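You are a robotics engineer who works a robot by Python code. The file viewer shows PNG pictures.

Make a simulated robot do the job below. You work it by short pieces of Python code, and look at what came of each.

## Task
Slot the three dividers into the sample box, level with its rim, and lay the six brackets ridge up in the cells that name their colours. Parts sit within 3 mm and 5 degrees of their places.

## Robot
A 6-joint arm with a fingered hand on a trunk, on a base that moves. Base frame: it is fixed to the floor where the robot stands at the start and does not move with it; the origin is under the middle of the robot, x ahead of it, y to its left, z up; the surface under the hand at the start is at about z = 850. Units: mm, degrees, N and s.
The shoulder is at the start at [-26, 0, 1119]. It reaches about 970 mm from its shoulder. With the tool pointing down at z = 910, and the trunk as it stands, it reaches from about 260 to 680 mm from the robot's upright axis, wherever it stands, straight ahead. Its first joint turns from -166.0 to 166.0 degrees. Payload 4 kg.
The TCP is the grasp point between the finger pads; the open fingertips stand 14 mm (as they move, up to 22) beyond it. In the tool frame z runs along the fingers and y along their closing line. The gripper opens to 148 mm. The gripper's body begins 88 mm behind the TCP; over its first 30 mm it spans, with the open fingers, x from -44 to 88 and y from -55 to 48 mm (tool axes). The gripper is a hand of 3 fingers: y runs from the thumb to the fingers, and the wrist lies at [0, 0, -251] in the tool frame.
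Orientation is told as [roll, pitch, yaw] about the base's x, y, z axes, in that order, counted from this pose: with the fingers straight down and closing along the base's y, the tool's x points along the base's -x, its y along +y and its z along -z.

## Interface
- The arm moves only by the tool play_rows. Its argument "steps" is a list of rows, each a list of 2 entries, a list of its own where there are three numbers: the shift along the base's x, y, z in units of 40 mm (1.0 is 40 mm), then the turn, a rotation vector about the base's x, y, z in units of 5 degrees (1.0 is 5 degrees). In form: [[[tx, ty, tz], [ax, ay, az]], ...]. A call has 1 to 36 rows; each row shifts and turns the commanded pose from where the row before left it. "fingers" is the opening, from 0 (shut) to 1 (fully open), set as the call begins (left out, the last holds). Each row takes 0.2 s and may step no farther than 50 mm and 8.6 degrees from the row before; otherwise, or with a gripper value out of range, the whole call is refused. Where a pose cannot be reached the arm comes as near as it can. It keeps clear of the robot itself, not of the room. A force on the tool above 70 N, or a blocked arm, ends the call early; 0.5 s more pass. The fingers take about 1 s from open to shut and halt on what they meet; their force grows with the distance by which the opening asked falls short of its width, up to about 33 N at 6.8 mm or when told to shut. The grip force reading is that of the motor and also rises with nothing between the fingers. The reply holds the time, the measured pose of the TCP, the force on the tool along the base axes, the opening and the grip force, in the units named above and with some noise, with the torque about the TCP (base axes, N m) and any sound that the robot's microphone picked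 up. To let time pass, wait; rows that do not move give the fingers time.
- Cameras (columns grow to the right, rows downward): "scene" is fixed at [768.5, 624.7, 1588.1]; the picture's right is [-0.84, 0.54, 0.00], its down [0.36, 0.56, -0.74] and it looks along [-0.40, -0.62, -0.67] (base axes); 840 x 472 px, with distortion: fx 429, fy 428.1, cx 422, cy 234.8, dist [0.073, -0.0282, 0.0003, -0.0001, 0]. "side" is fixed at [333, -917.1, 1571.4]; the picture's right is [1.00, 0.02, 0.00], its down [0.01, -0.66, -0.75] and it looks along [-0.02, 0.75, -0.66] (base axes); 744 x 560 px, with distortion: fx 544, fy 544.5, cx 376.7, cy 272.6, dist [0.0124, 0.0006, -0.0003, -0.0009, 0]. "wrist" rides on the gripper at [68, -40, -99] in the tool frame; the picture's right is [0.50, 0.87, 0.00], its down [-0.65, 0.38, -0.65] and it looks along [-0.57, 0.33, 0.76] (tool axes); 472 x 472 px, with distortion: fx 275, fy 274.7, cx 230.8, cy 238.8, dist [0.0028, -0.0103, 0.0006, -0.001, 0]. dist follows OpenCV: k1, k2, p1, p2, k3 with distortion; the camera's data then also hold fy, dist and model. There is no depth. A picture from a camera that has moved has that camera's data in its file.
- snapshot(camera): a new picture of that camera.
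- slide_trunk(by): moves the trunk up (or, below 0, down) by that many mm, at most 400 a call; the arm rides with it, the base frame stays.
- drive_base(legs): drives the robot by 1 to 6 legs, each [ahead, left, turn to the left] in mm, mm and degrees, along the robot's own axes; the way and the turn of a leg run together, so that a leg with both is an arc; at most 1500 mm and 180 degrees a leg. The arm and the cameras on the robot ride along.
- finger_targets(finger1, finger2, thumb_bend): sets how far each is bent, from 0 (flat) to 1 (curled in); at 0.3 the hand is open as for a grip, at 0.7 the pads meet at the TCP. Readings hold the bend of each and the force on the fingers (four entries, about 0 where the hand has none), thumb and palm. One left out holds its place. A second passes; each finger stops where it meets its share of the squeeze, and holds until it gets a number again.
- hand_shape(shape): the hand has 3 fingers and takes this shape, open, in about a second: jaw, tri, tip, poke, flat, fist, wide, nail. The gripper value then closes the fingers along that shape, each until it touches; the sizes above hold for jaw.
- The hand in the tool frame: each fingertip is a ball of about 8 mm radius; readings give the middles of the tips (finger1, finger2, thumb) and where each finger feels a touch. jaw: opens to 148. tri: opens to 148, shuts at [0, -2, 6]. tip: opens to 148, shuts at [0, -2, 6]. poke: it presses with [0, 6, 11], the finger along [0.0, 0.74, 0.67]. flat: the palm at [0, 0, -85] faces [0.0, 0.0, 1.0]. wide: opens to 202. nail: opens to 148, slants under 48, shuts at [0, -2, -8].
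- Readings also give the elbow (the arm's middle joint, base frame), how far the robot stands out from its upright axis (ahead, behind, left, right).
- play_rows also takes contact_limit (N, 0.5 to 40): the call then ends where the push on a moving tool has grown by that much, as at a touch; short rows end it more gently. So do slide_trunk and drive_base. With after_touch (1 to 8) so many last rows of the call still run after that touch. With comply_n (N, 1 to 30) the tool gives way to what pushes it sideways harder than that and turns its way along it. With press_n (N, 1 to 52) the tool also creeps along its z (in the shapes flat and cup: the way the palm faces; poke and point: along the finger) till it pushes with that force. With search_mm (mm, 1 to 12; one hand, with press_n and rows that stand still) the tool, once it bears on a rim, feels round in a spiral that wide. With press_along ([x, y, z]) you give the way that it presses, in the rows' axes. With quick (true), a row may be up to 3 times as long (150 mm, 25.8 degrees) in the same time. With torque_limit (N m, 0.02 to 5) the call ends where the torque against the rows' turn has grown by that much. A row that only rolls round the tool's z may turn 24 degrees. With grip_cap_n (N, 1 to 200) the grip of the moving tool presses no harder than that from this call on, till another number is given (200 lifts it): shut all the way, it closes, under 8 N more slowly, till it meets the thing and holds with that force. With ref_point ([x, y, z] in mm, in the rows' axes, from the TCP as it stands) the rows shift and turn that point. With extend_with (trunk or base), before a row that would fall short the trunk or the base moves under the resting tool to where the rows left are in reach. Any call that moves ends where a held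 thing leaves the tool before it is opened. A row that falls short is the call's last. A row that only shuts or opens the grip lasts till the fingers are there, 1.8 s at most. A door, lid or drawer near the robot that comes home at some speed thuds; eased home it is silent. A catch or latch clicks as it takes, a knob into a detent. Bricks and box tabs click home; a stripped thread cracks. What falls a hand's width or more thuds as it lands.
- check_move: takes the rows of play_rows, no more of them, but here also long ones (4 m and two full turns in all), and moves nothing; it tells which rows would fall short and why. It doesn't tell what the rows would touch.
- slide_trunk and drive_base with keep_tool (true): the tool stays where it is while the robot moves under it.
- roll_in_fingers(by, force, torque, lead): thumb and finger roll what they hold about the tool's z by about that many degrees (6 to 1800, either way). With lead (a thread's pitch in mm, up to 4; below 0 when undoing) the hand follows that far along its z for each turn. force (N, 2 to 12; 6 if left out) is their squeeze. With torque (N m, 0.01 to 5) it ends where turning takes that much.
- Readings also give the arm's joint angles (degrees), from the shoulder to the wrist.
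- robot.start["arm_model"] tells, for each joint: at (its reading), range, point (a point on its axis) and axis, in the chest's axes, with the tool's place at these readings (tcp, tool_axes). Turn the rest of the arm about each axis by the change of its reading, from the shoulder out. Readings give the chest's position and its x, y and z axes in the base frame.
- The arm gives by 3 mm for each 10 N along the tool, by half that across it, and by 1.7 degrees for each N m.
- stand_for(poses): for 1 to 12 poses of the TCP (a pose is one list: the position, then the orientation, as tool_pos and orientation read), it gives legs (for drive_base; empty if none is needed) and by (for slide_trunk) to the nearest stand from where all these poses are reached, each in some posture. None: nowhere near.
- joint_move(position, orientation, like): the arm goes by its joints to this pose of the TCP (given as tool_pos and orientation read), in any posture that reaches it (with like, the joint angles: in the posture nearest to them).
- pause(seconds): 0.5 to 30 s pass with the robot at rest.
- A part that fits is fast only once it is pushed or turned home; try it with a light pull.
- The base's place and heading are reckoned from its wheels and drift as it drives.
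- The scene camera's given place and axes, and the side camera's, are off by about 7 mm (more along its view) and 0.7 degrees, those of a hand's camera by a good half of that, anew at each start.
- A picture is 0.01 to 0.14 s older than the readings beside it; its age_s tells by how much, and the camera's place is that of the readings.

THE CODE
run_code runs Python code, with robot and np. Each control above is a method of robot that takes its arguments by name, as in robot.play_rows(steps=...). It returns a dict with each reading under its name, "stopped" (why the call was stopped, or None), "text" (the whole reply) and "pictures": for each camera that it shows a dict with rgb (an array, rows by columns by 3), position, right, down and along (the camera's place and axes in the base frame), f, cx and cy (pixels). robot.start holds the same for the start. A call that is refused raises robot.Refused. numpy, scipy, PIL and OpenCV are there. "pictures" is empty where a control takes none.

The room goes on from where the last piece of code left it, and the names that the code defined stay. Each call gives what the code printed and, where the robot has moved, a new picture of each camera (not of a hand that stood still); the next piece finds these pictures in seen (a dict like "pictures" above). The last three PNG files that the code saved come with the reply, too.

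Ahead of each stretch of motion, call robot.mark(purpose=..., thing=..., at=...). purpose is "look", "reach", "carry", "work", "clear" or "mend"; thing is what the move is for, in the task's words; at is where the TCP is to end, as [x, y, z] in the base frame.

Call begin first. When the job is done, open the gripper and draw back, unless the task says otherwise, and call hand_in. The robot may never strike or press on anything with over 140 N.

Request:
begin()

```text
The code runs in /workdir/runs/start0.
time_s: 0.0
tool_pos: [209.9, -363.5, 1102.4]
orientation: [0.1, 0.0, 0.0]
contact_force: [-0.8, -0.4, 0.4]
ft_torque: [-0.02, -0.02, 0.0]
grip_width: 147.8
finger_force: 0.1
shape: jaw
bend: [0.3, 0.3, 0.3]
finger forces: [0.0, 0.0, 0.0, 0.1, 0.0, 0.0]
fingertips: [[70.6, 41.3, 6.4], [-70.4, 41.4, 6.9], [-0.1, -81.4, 5.5]]
joint angles: [61.1, 7.0, 0.0, 106.6, 7.8, 62.8, -154.4]
elbow: [62.7, -73.5, 1475.4]
trunk travel left (down, up): [-269.0, 47.0]
robot x, y, heading: [-0.8, -1.6, -0.1]
stands out: [292.0, 282.0, 356.0, 454.0]
chest position: [-56.3, 1.0, 1124.2]
chest axes: [[0.9904, 0.0, -0.1379], [0.0, 1.0, 0.0], [0.1379, 0.0, 0.9904]]
at 0 s; pictures: scene, wrist, side
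```

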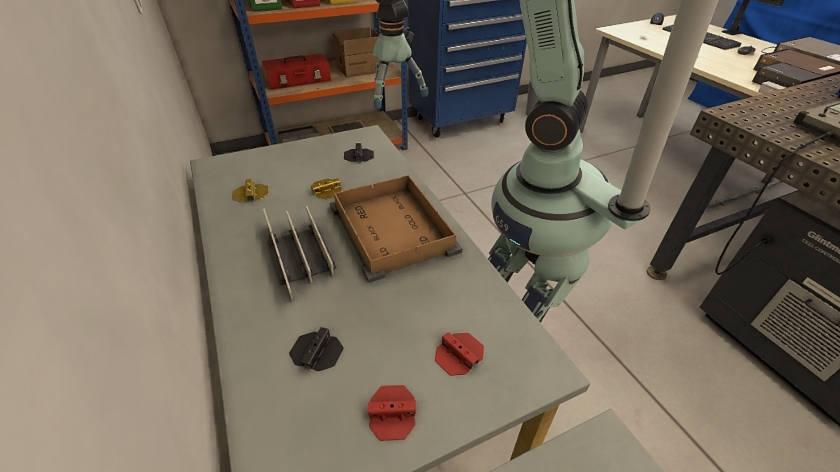

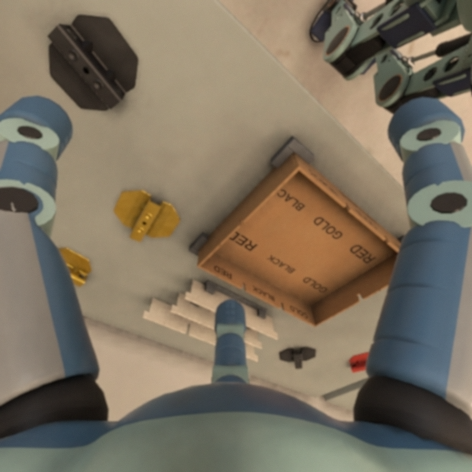

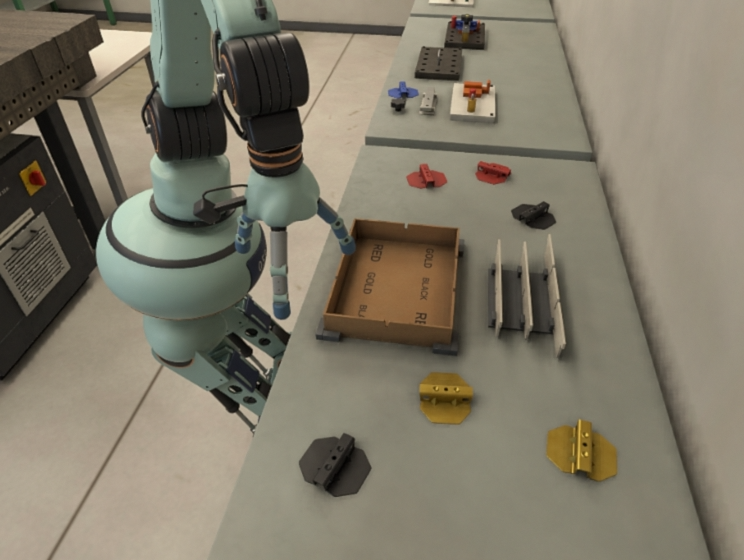

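```python
import numpy as np, cv2, os, json
from PIL import Image
S=robot.start
print(S.keys())
for k,v in S.items():
    if k not in('pictures','text'): print(k,v)
for c,p in S['pictures'].items():
    print(c,{k:(v if k!='rgb' else v.shape) for k,v in p.items()})
print(os.getcwd(), os.listdir('.'))
def crop(img,box,s,name):
    x0,y0,x1,y1=box
    im=cv2.resize(np.ascontiguousarray(img[y0:y1,x0:x1]),None,fx=s,fy=s,interpolation=cv2.INTER_CUBIC)
    Image.fromarray(im).save(name)
P0=S['pictures']
crop(P0['scene']['rgb'],(220,130,490,320),5,'a.png')
crop(P0['side']['rgb'],(300,200,590,380),5,'b.png')
crop(P0['wrist']['rgb'],(130,120,420,390),4,'c.png')
```

```text
dict_keys(['stopped', 'text', 'time_s', 'tool_pos', 'orientation', 'contact_force', 'ft_torque', 'grip_width', 'finger_force', 'shape', 'bend', 'finger forces', 'fingertips', 'joint angles', 'elbow', 'trunk travel left (down, up)', 'robot x, y, heading', 'stands out', 'chest position', 'chest axes', 'pictures', 'arm_model'])
stopped None
time_s 0.0
tool_pos [209.9, -363.5, 1102.4]
orientation [0.1, 0.0, 0.0]
contact_force [-0.8, -0.4, 0.4]
ft_torque [-0.02, -0.02, 0.0]
grip_width 147.8
finger_force 0.1
shape jaw
bend [0.3, 0.3, 0.3]
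finger forces [0.0, 0.0, 0.0, 0.1, 0.0, 0.0]
fingertips [[70.6, 41.3, 6.4], [-70.4, 41.4, 6.9], [-0.1, -81.4, 5.5]]
joint angles [61.1, 7.0, 0.0, 106.6, 7.8, 62.8, -154.4]
elbow [62.7, -73.5, 1475.4]
trunk travel left (down, up) [-269.0, 47.0]
robot x, y, heading [-0.8, -1.6, -0.1]
stands out [292.0, 282.0, 356.0, 454.0]
chest position [-56.3, 1.0, 1124.2]
chest axes [[0.9904, 0.0, -0.1379], [0.0, 1.0, 0.0], [0.1379, 0.0, 0.9904]]
arm_model {'at': [61.07, 6.95, 0.0, 106.6, 7.84, 62.79, -154.44], 'range': [[-164.0, 164.0], [-84.0, 118.0], [0.0, 0.0], [2.0, 147.0], [-164.0, 164.0], [-115.0, 115.0], [-172.0, 172.0]], 'point': [[30.0, 0.0, -167.5], [30.0, 0.0, 0.0], [36.6, -11.9, 111.5], [70.2, -72.7, 367.0], [126.6, -174.7, 357.7], [230.8, -363.3, 263.8], [240.5, -363.3, 194.5]], 'axis': [[0.0, 0.0, -1.0], [0.8752, 0.4837, 0.0], [0.0, 0.0, 0.0], [0.8752, 0.4837, 0.0], [0.4434, -0.8023, -0.3995], [0.8934, 0.4315, 0.1251], [0.1386, 0.0, -0.9903]], 'slides': [False, False, False, False, False, False, False], 'tcp': [265.5, -363.3, 15.6], 'tool_axes': [[-0.9903, -0.0001, -0.1386], [-0.0001, 1.0, -0.0001], [0.1386, 0.0, -0.9903]]}
scene {'position': array([ 768.5,  624.7, 1588.1]), 'right': array([-0.84  ,  0.5426,  0.    ]), 'down': array([ 0.3633,  0.5625, -0.7427]), 'along': array([-0.403 , -0.6238, -0.6697]), 'f': 429.0, 'cx': 422.0, 'cy': 234.8, 'fy': 428.1, 'dist': array([ 0.073 , -0.0282,  0.0003, -0.0001,  0.    ]), 'model': 'radial', 'age_s': 0.077, 'rgb': (472, 840, 3)}
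wrist {'position': array([ 140.3, -403. , 1202.4]), 'right': array([-5.004e-01,  8.658e-01, -1.000e-04]), 'down': array([0.6549, 0.3785, 0.6541]), 'along': array([ 0.5665,  0.3272, -0.7563]), 'f': 275.0, 'cx': 230.8, 'cy': 238.8, 'fy': 274.7, 'dist': array([ 0.0028, -0.0103,  0.0006, -0.001 ,  0.    ]), 'model': 'radial', 'age_s': 0.095, 'rgb': (472, 472, 3)}
side {'position': array([ 333. , -917.1, 1571.4]), 'right': array([0.9998, 0.0205, 0.    ]), 'down': array([ 0.0135, -0.6594, -0.7517]), 'along': array([-0.0154,  0.7515, -0.6595]), 'f': 544.0, 'cx': 376.7, 'cy': 272.6, 'fy': 544.5, 'dist': array([ 0.0124,  0.0006, -0.0003, -0.0009,  0.    ]), 'model': 'radial', 'age_s': 0.085, 'rgb': (560, 744, 3)}
/workdir/runs/start0 ['now.json', '.link', '.new', '.mark', '.shown', 'printed.txt', 'pics']
at 0 s; pictures: a.png, b.png, c.png
```

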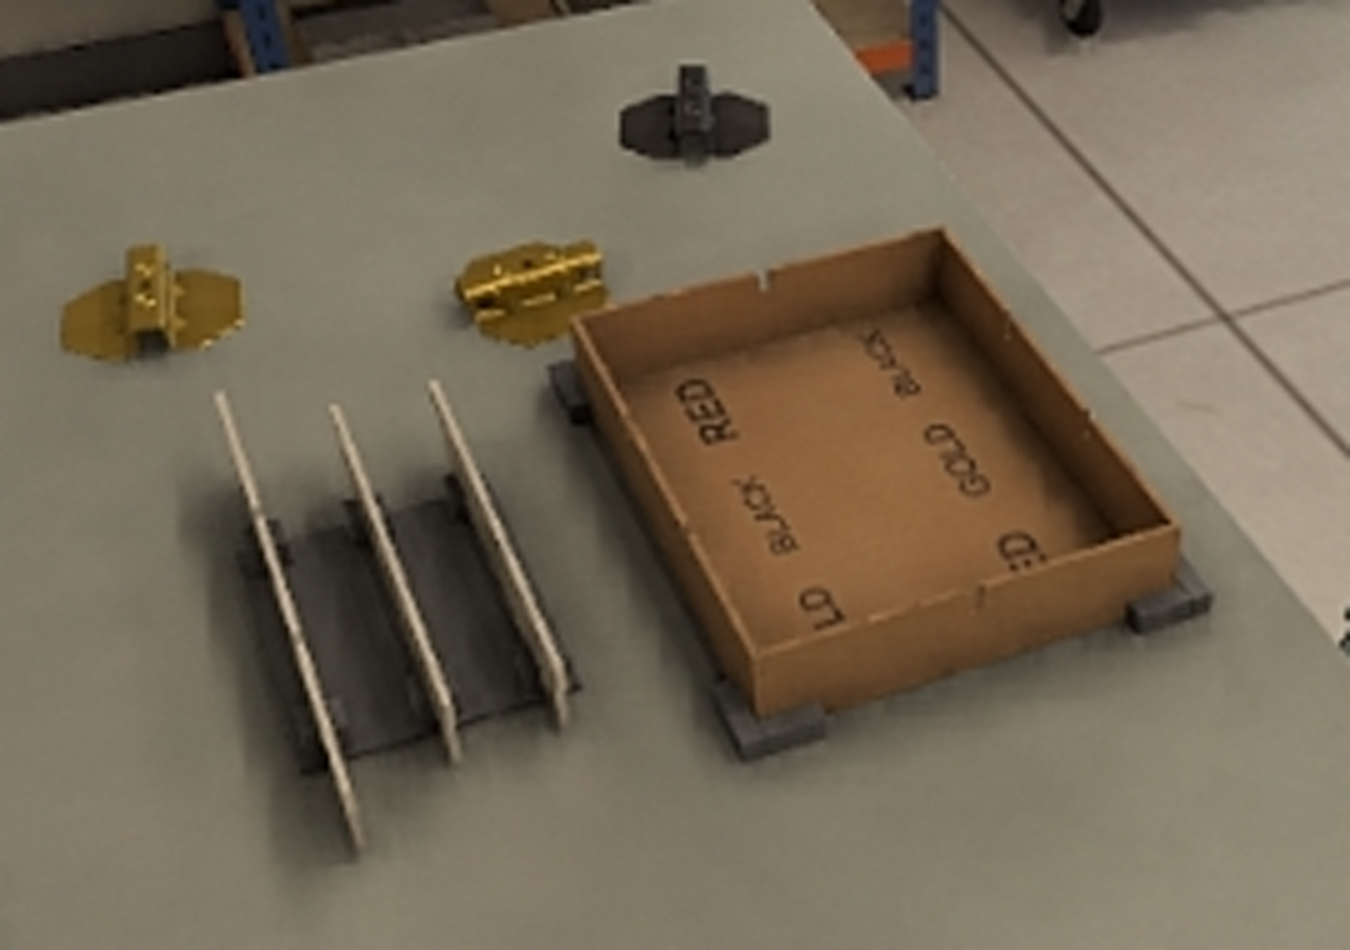

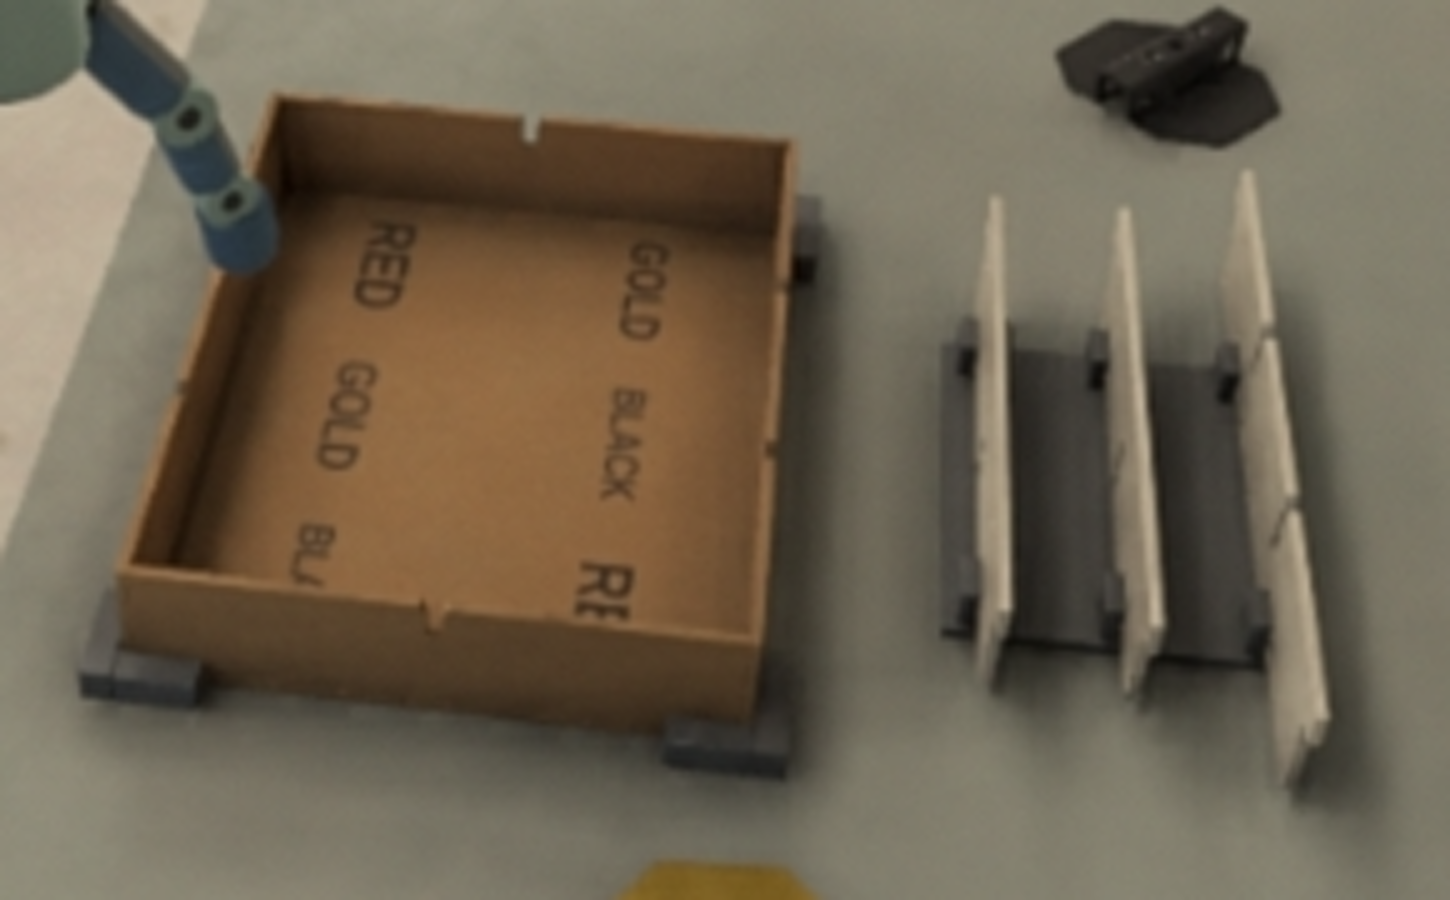

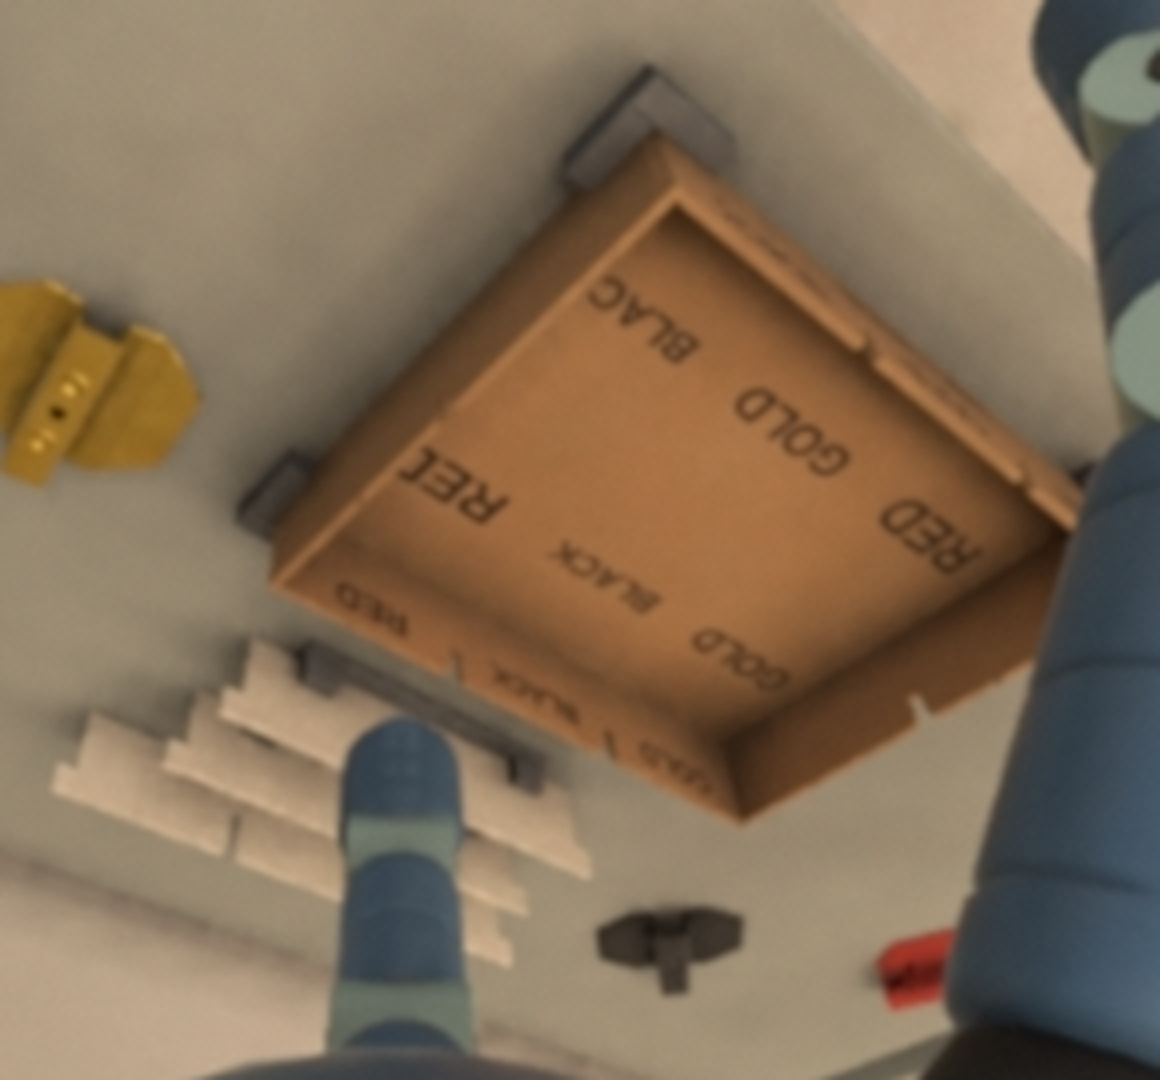

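```python
def snap(cam,n=6):
    ims=[]
    for i in range(n):
        r=robot.snapshot(camera=cam)
        p=r['pictures'][cam] if 'pictures' in r else r
        ims.append(p['rgb'].astype(np.float32))
    p=dict(p); p['rgb']=np.clip(np.mean(ims,0)+.5,0,255).astype(np.uint8); p['f32']=np.mean(ims,0)
    return p,r
import time
t=time.time()
A0={}
for c in ['scene','side','wrist']:
    A0[c],r=snap(c,8)
    print(c,{k:v for k,v in A0[c].items() if k not in('rgb','f32')})
print(r.keys(), r.get('text'), time.time()-t)
def gridcrop(img,box,s,name,step=10,gamma=1.0,pts=None):
    x0,y0,x1,y1=box
    sub=np.ascontiguousarray(img[y0:y1,x0:x1]).astype(np.float32)
    im=cv2.resize(sub,None,fx=s,fy=s,interpolation=cv2.INTER_CUBIC)
    im=np.clip(255*(np.clip(im,0,255)/255)**gamma,0,255).astype(np.uint8)
    if step:
      for x in range((x0+step-1)//step*step,x1,step):
        X=int((x-x0+.5)*s); cv2.line(im,(X,0),(X,8),(255,255,0),1); cv2.putText(im,str(x),(X-12,20),0,.4,(255,255,0),1)
      for y in range((y0+step-1)//step*step,y1,step):
        Y=int((y-y0+.5)*s); cv2.line(im,(0,Y),(8,Y),(255,255,0),1); cv2.putText(im,str(y),(10,Y+4),0,.4,(255,255,0),1)
    if pts is not None:
        for q in pts:
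            cv2.circle(im,(int((q[0]-x0+.5)*s),int((q[1]-y0+.5)*s)),2,(0,255,255),-1)
    Image.fromarray(im).save(name); return im
gridcrop(A0['side']['rgb'],(310,210,480,365),8,'a.png',gamma=.8)
gridcrop(A0['scene']['rgb'],(320,165,475,290),8,'b.png',gamma=.8)
gridcrop(A0['side']['rgb'],(480,225,580,365),9,'c.png',gamma=.8)
```

```text
scene {'position': array([ 768.5,  624.7, 1588.1]), 'right': array([-0.84  ,  0.5426,  0.    ]), 'down': array([ 0.3633,  0.5625, -0.7427]), 'along': array([-0.403 , -0.6238, -0.6697]), 'f': 429.0, 'cx': 422.0, 'cy': 234.8, 'fy': 428.1, 'dist': array([ 0.073 , -0.0282,  0.0003, -0.0001,  0.    ]), 'model': 'radial', 'age_s': 0.077}
side {'position': array([ 333. , -917.1, 1571.4]), 'right': array([0.9998, 0.0205, 0.    ]), 'down': array([ 0.0135, -0.6594, -0.7517]), 'along': array([-0.0154,  0.7515, -0.6595]), 'f': 544.0, 'cx': 376.7, 'cy': 272.6, 'fy': 544.5, 'dist': array([ 0.0124,  0.0006, -0.0003, -0.0009,  0.    ]), 'model': 'radial', 'age_s': 0.085}
wrist {'position': array([ 140.3, -403. , 1202.4]), 'right': array([-5.004e-01,  8.658e-01, -1.000e-04]), 'down': array([0.6549, 0.3785, 0.6541]), 'along': array([ 0.5665,  0.3272, -0.7563]), 'f': 275.0, 'cx': 230.8, 'cy': 238.8, 'fy': 274.7, 'dist': array([ 0.0028, -0.0103,  0.0006, -0.001 ,  0.    ]), 'model': 'radial', 'age_s': 0.095}
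dict_keys(['stopped', 'text', 'taken', 'pictures']) taken 17.73745107650757
at 0 s; pictures: a.png, b.png, c.png
```

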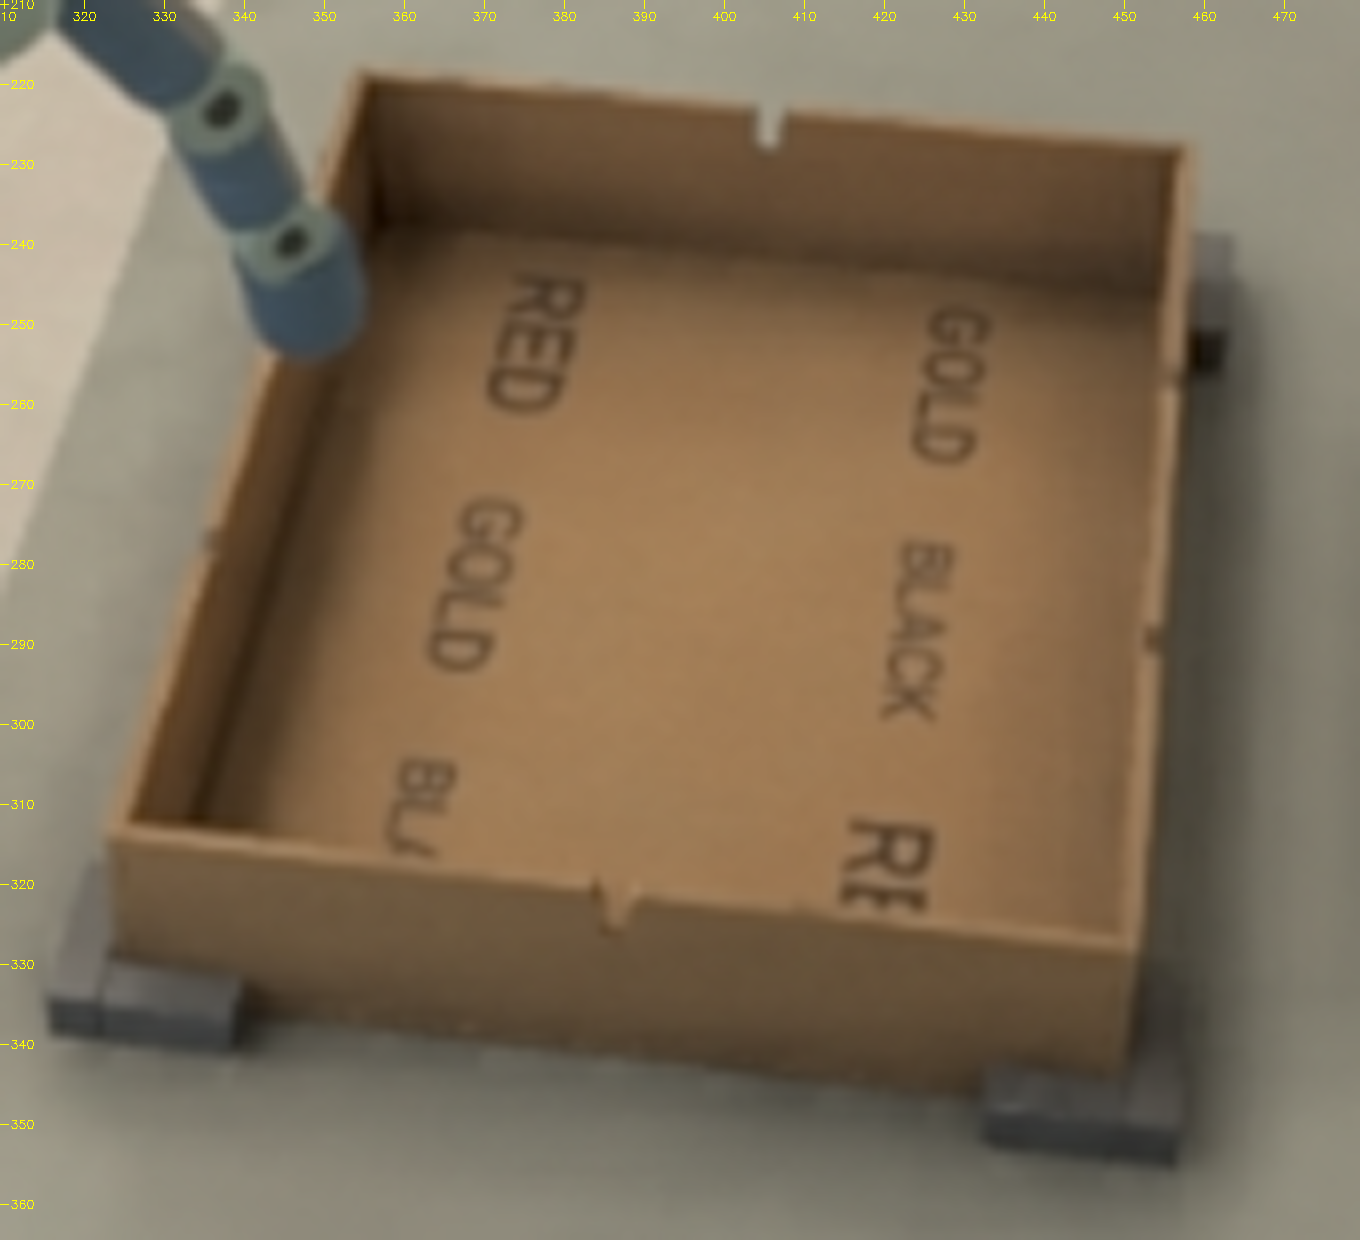

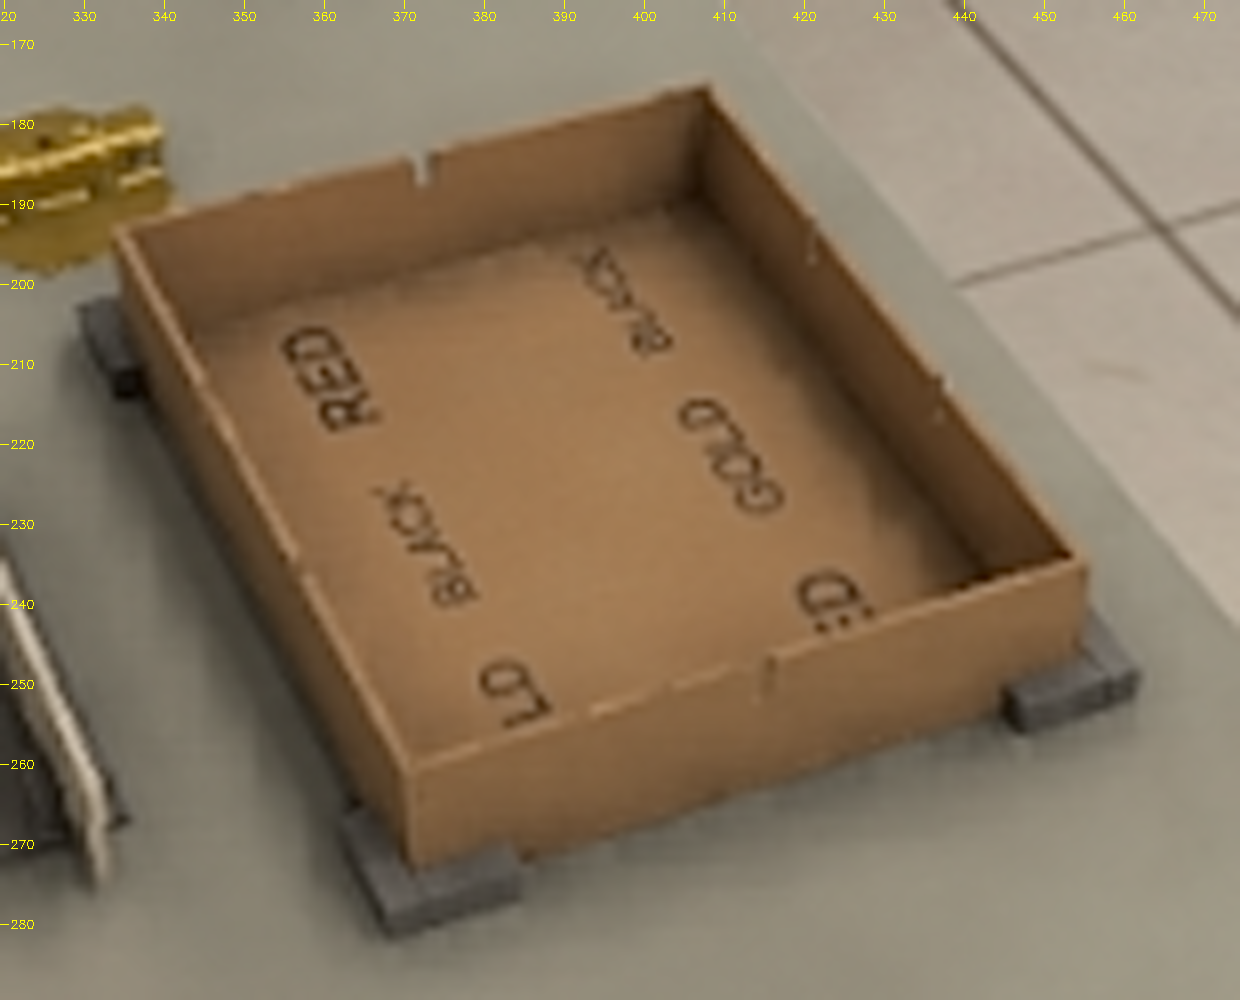

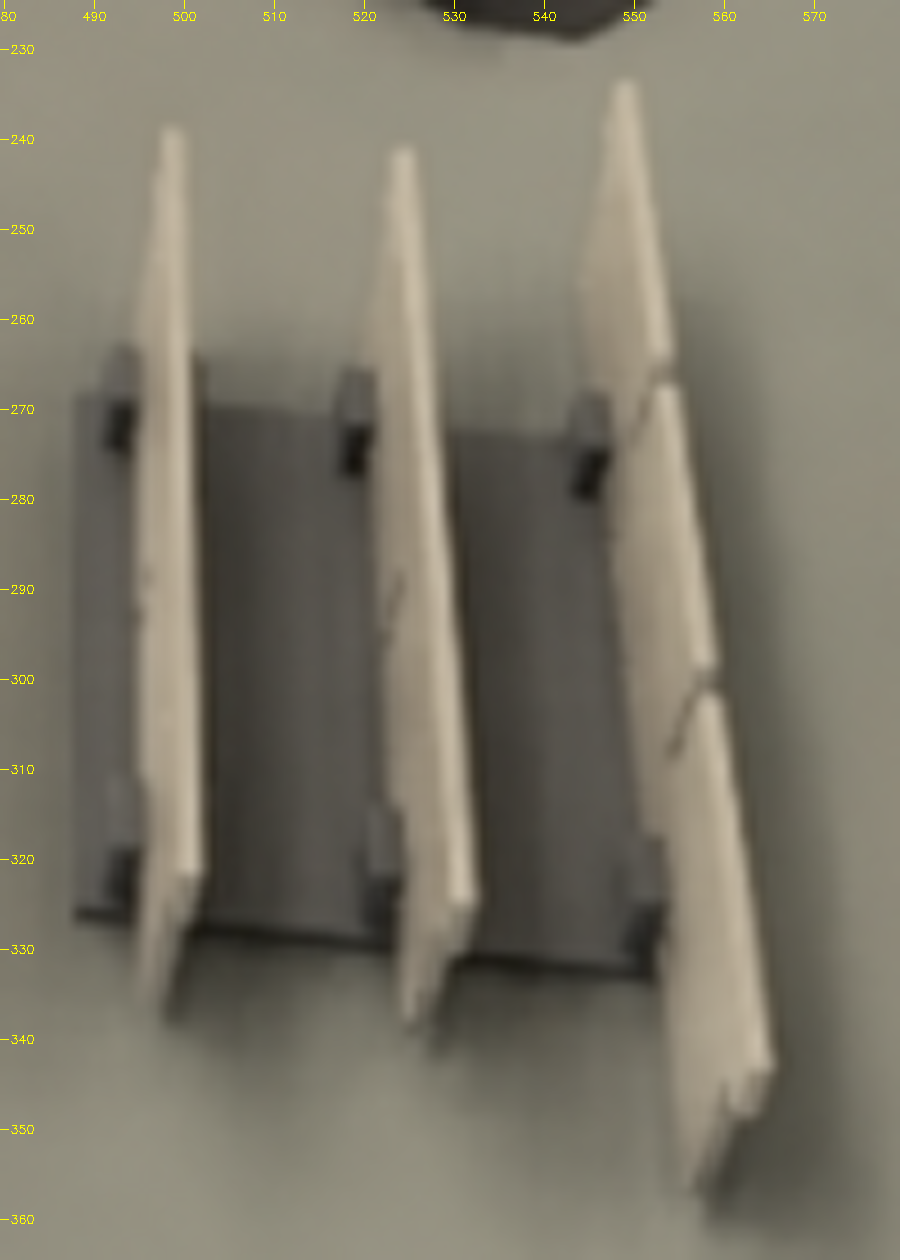

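```python
gridcrop(A0['scene']['rgb'],(250,195,350,310),10,'a.png',gamma=.8)
gridcrop(A0['wrist']['rgb'],(180,130,410,335),6,'b.png',gamma=.8)
gridcrop(A0['wrist']['rgb'],(130,265,300,375),8,'c.png',gamma=1.2)
```

```text
at 0 s; pictures: a.png, b.png, c.png
```

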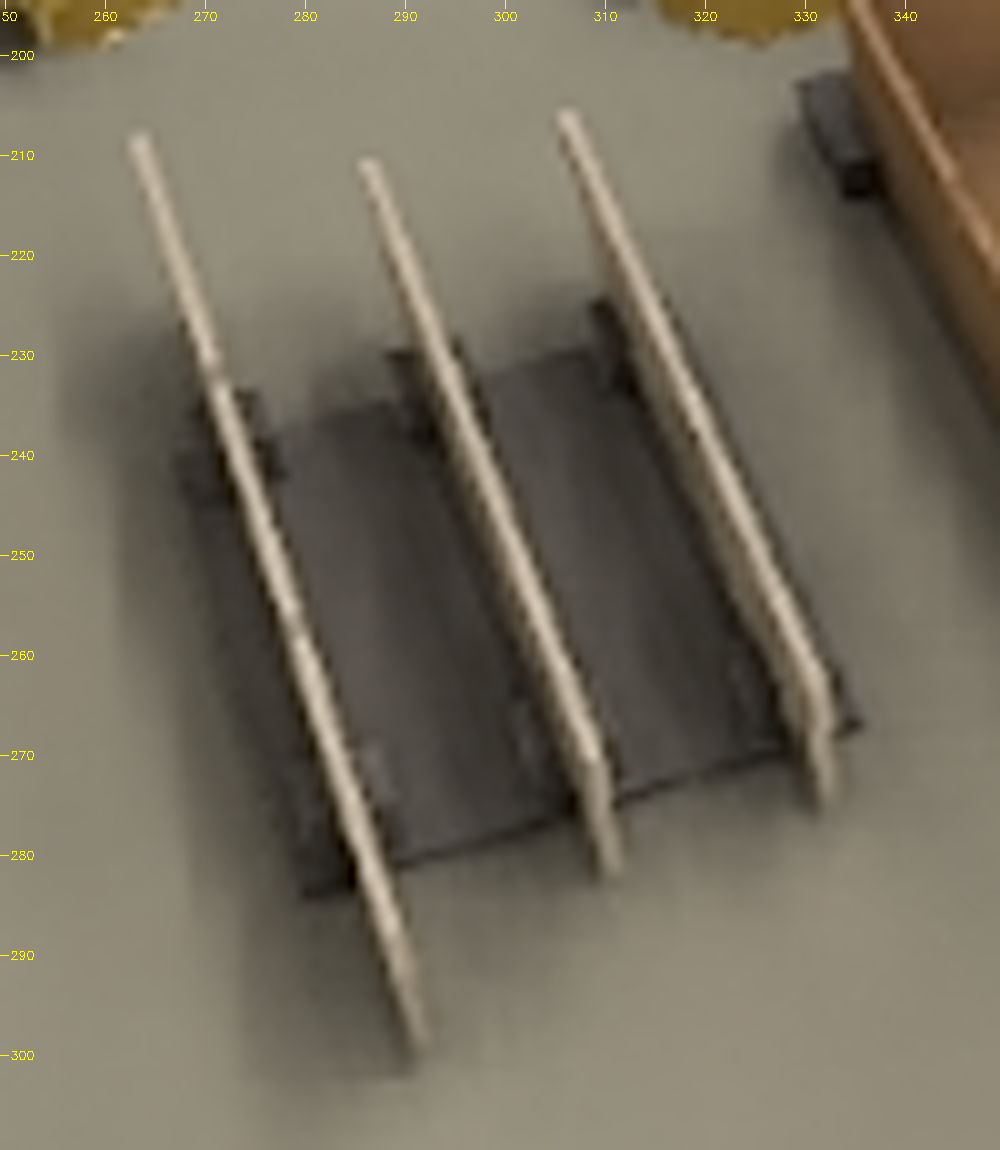

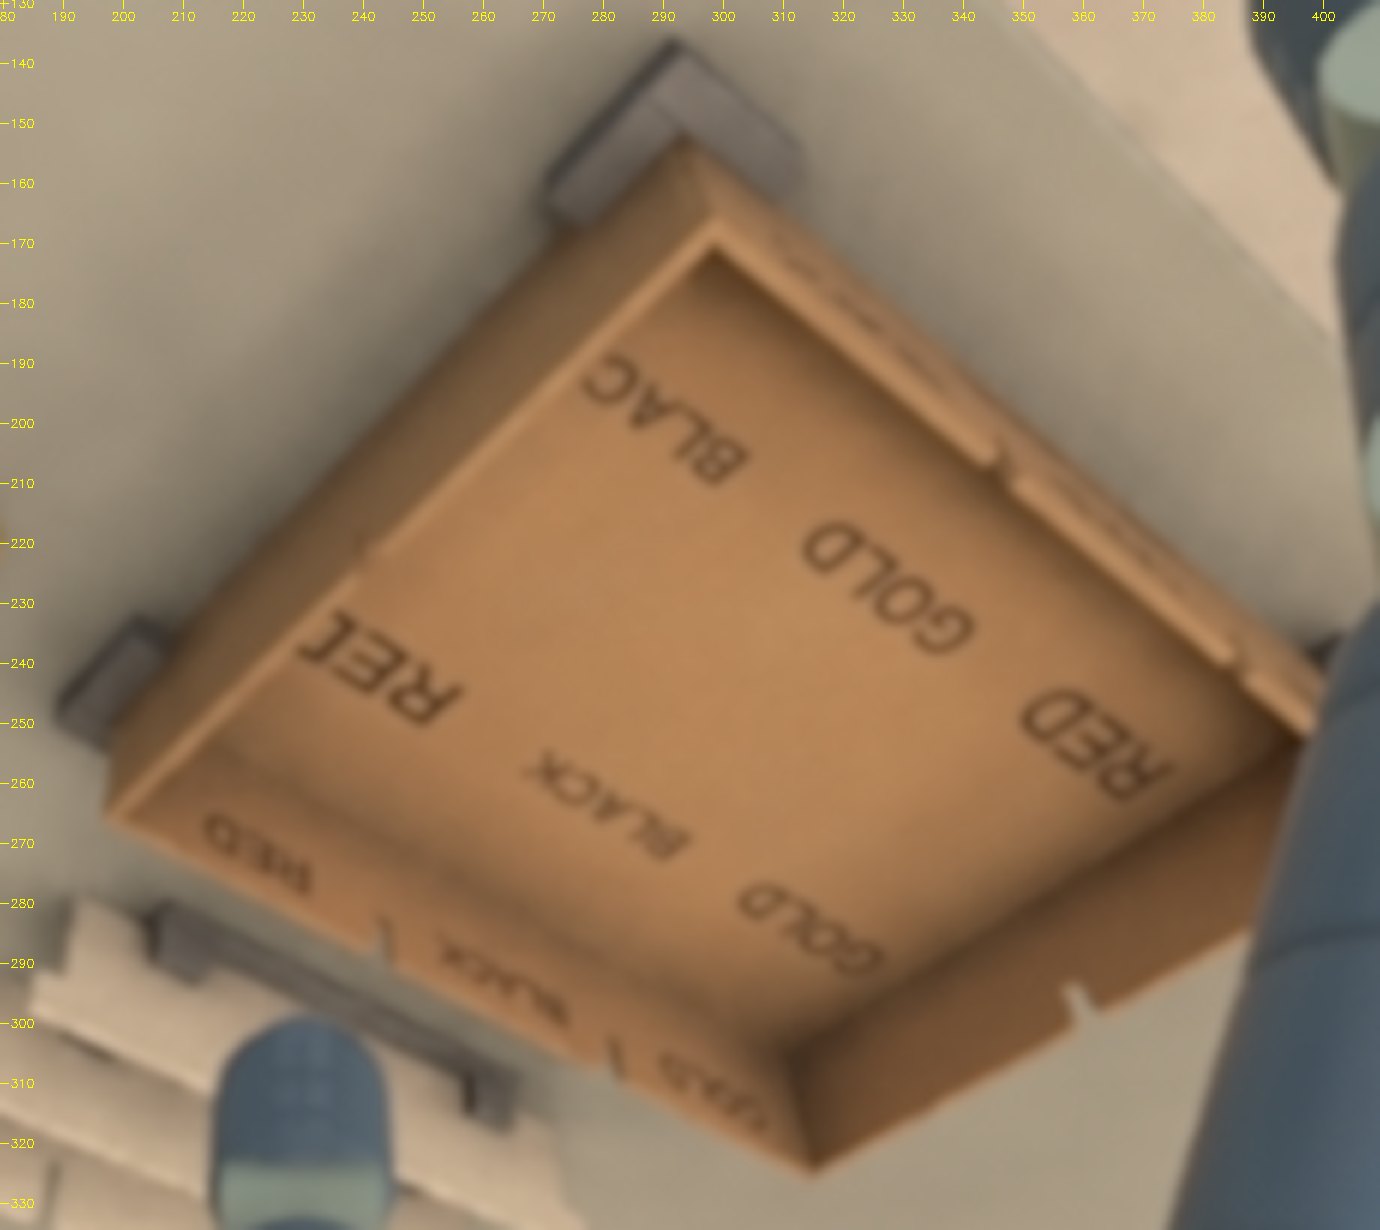

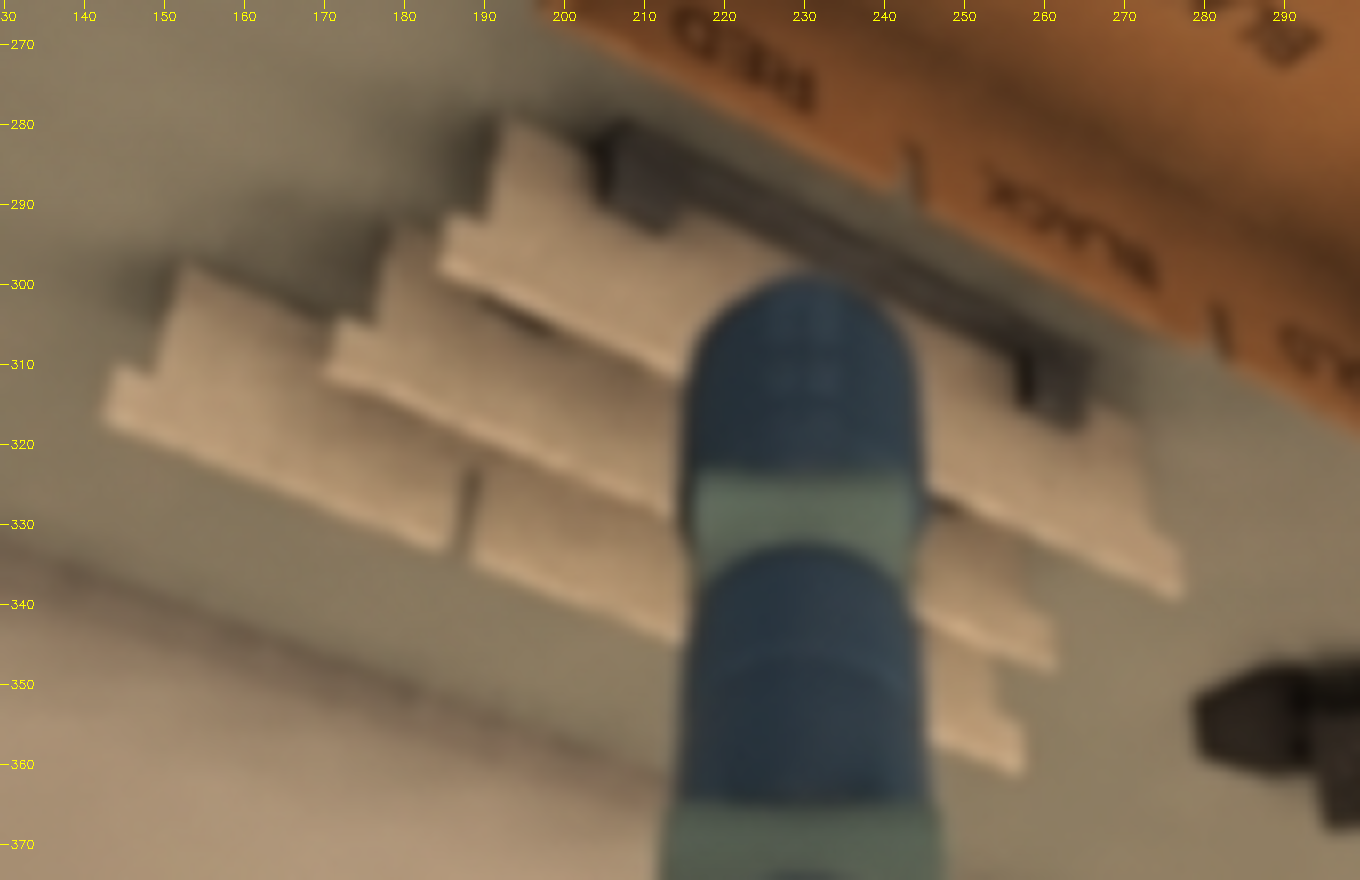

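```python
def multi(items,name,cols=3,gamma=.7,half=40,s=6,pts=None):
    tiles=[]
    for (img,cx,cy) in items:
        x0=int(cx-half);y0=int(cy-half)
        pad=np.pad(img,((100,100),(100,100),(0,0)))
        sub=pad[y0+100:y0+100+2*half,x0+100:x0+100+2*half].astype(np.float32)
        im=cv2.resize(sub,None,fx=s,fy=s,interpolation=cv2.INTER_CUBIC)
        im=np.clip(255*(np.clip(im,0,255)/255)**gamma,0,255).astype(np.uint8)
        for x in range((x0+9)//10*10,x0+2*half,10):
            X=int((x-x0+.5)*s); cv2.line(im,(X,0),(X,8),(255,255,0),1); cv2.putText(im,str(x),(X-12,20),0,.4,(255,255,0),1)
        for y in range((y0+9)//10*10,y0+2*half,10):
            Y=int((y-y0+.5)*s); cv2.line(im,(0,Y),(8,Y),(255,255,0),1); cv2.putText(im,str(y),(10,Y+4),0,.4,(255,255,0),1)
        tiles.append(im)
    while len(tiles)%cols: tiles.append(np.zeros_like(tiles[0]))
    im=np.vstack([np.hstack(tiles[i:i+cols]) for i in range(0,len(tiles),cols)])
    Image.fromarray(im).save(name)
sc=A0['scene']['rgb'];sd=A0['side']['rgb'];wr=A0['wrist']['rgb']
multi([(sd,335,465),(sd,446,398),(sd,582,450),(sd,534,214),(sd,492,172),(sd,426,176)],'a.png')
multi([(sc,359,153),(sc,326,187),(sc,250,190),(sc,316,349),(sc,392,412),(sc,459,353)],'b.png')
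multi([(wr,93,62),(wr,146,214),(wr,70,265),(wr,297,356)],'c.png',cols=2,half=55,s=6)
```

```text
at 0 s; pictures: a.png, b.png, c.png
```

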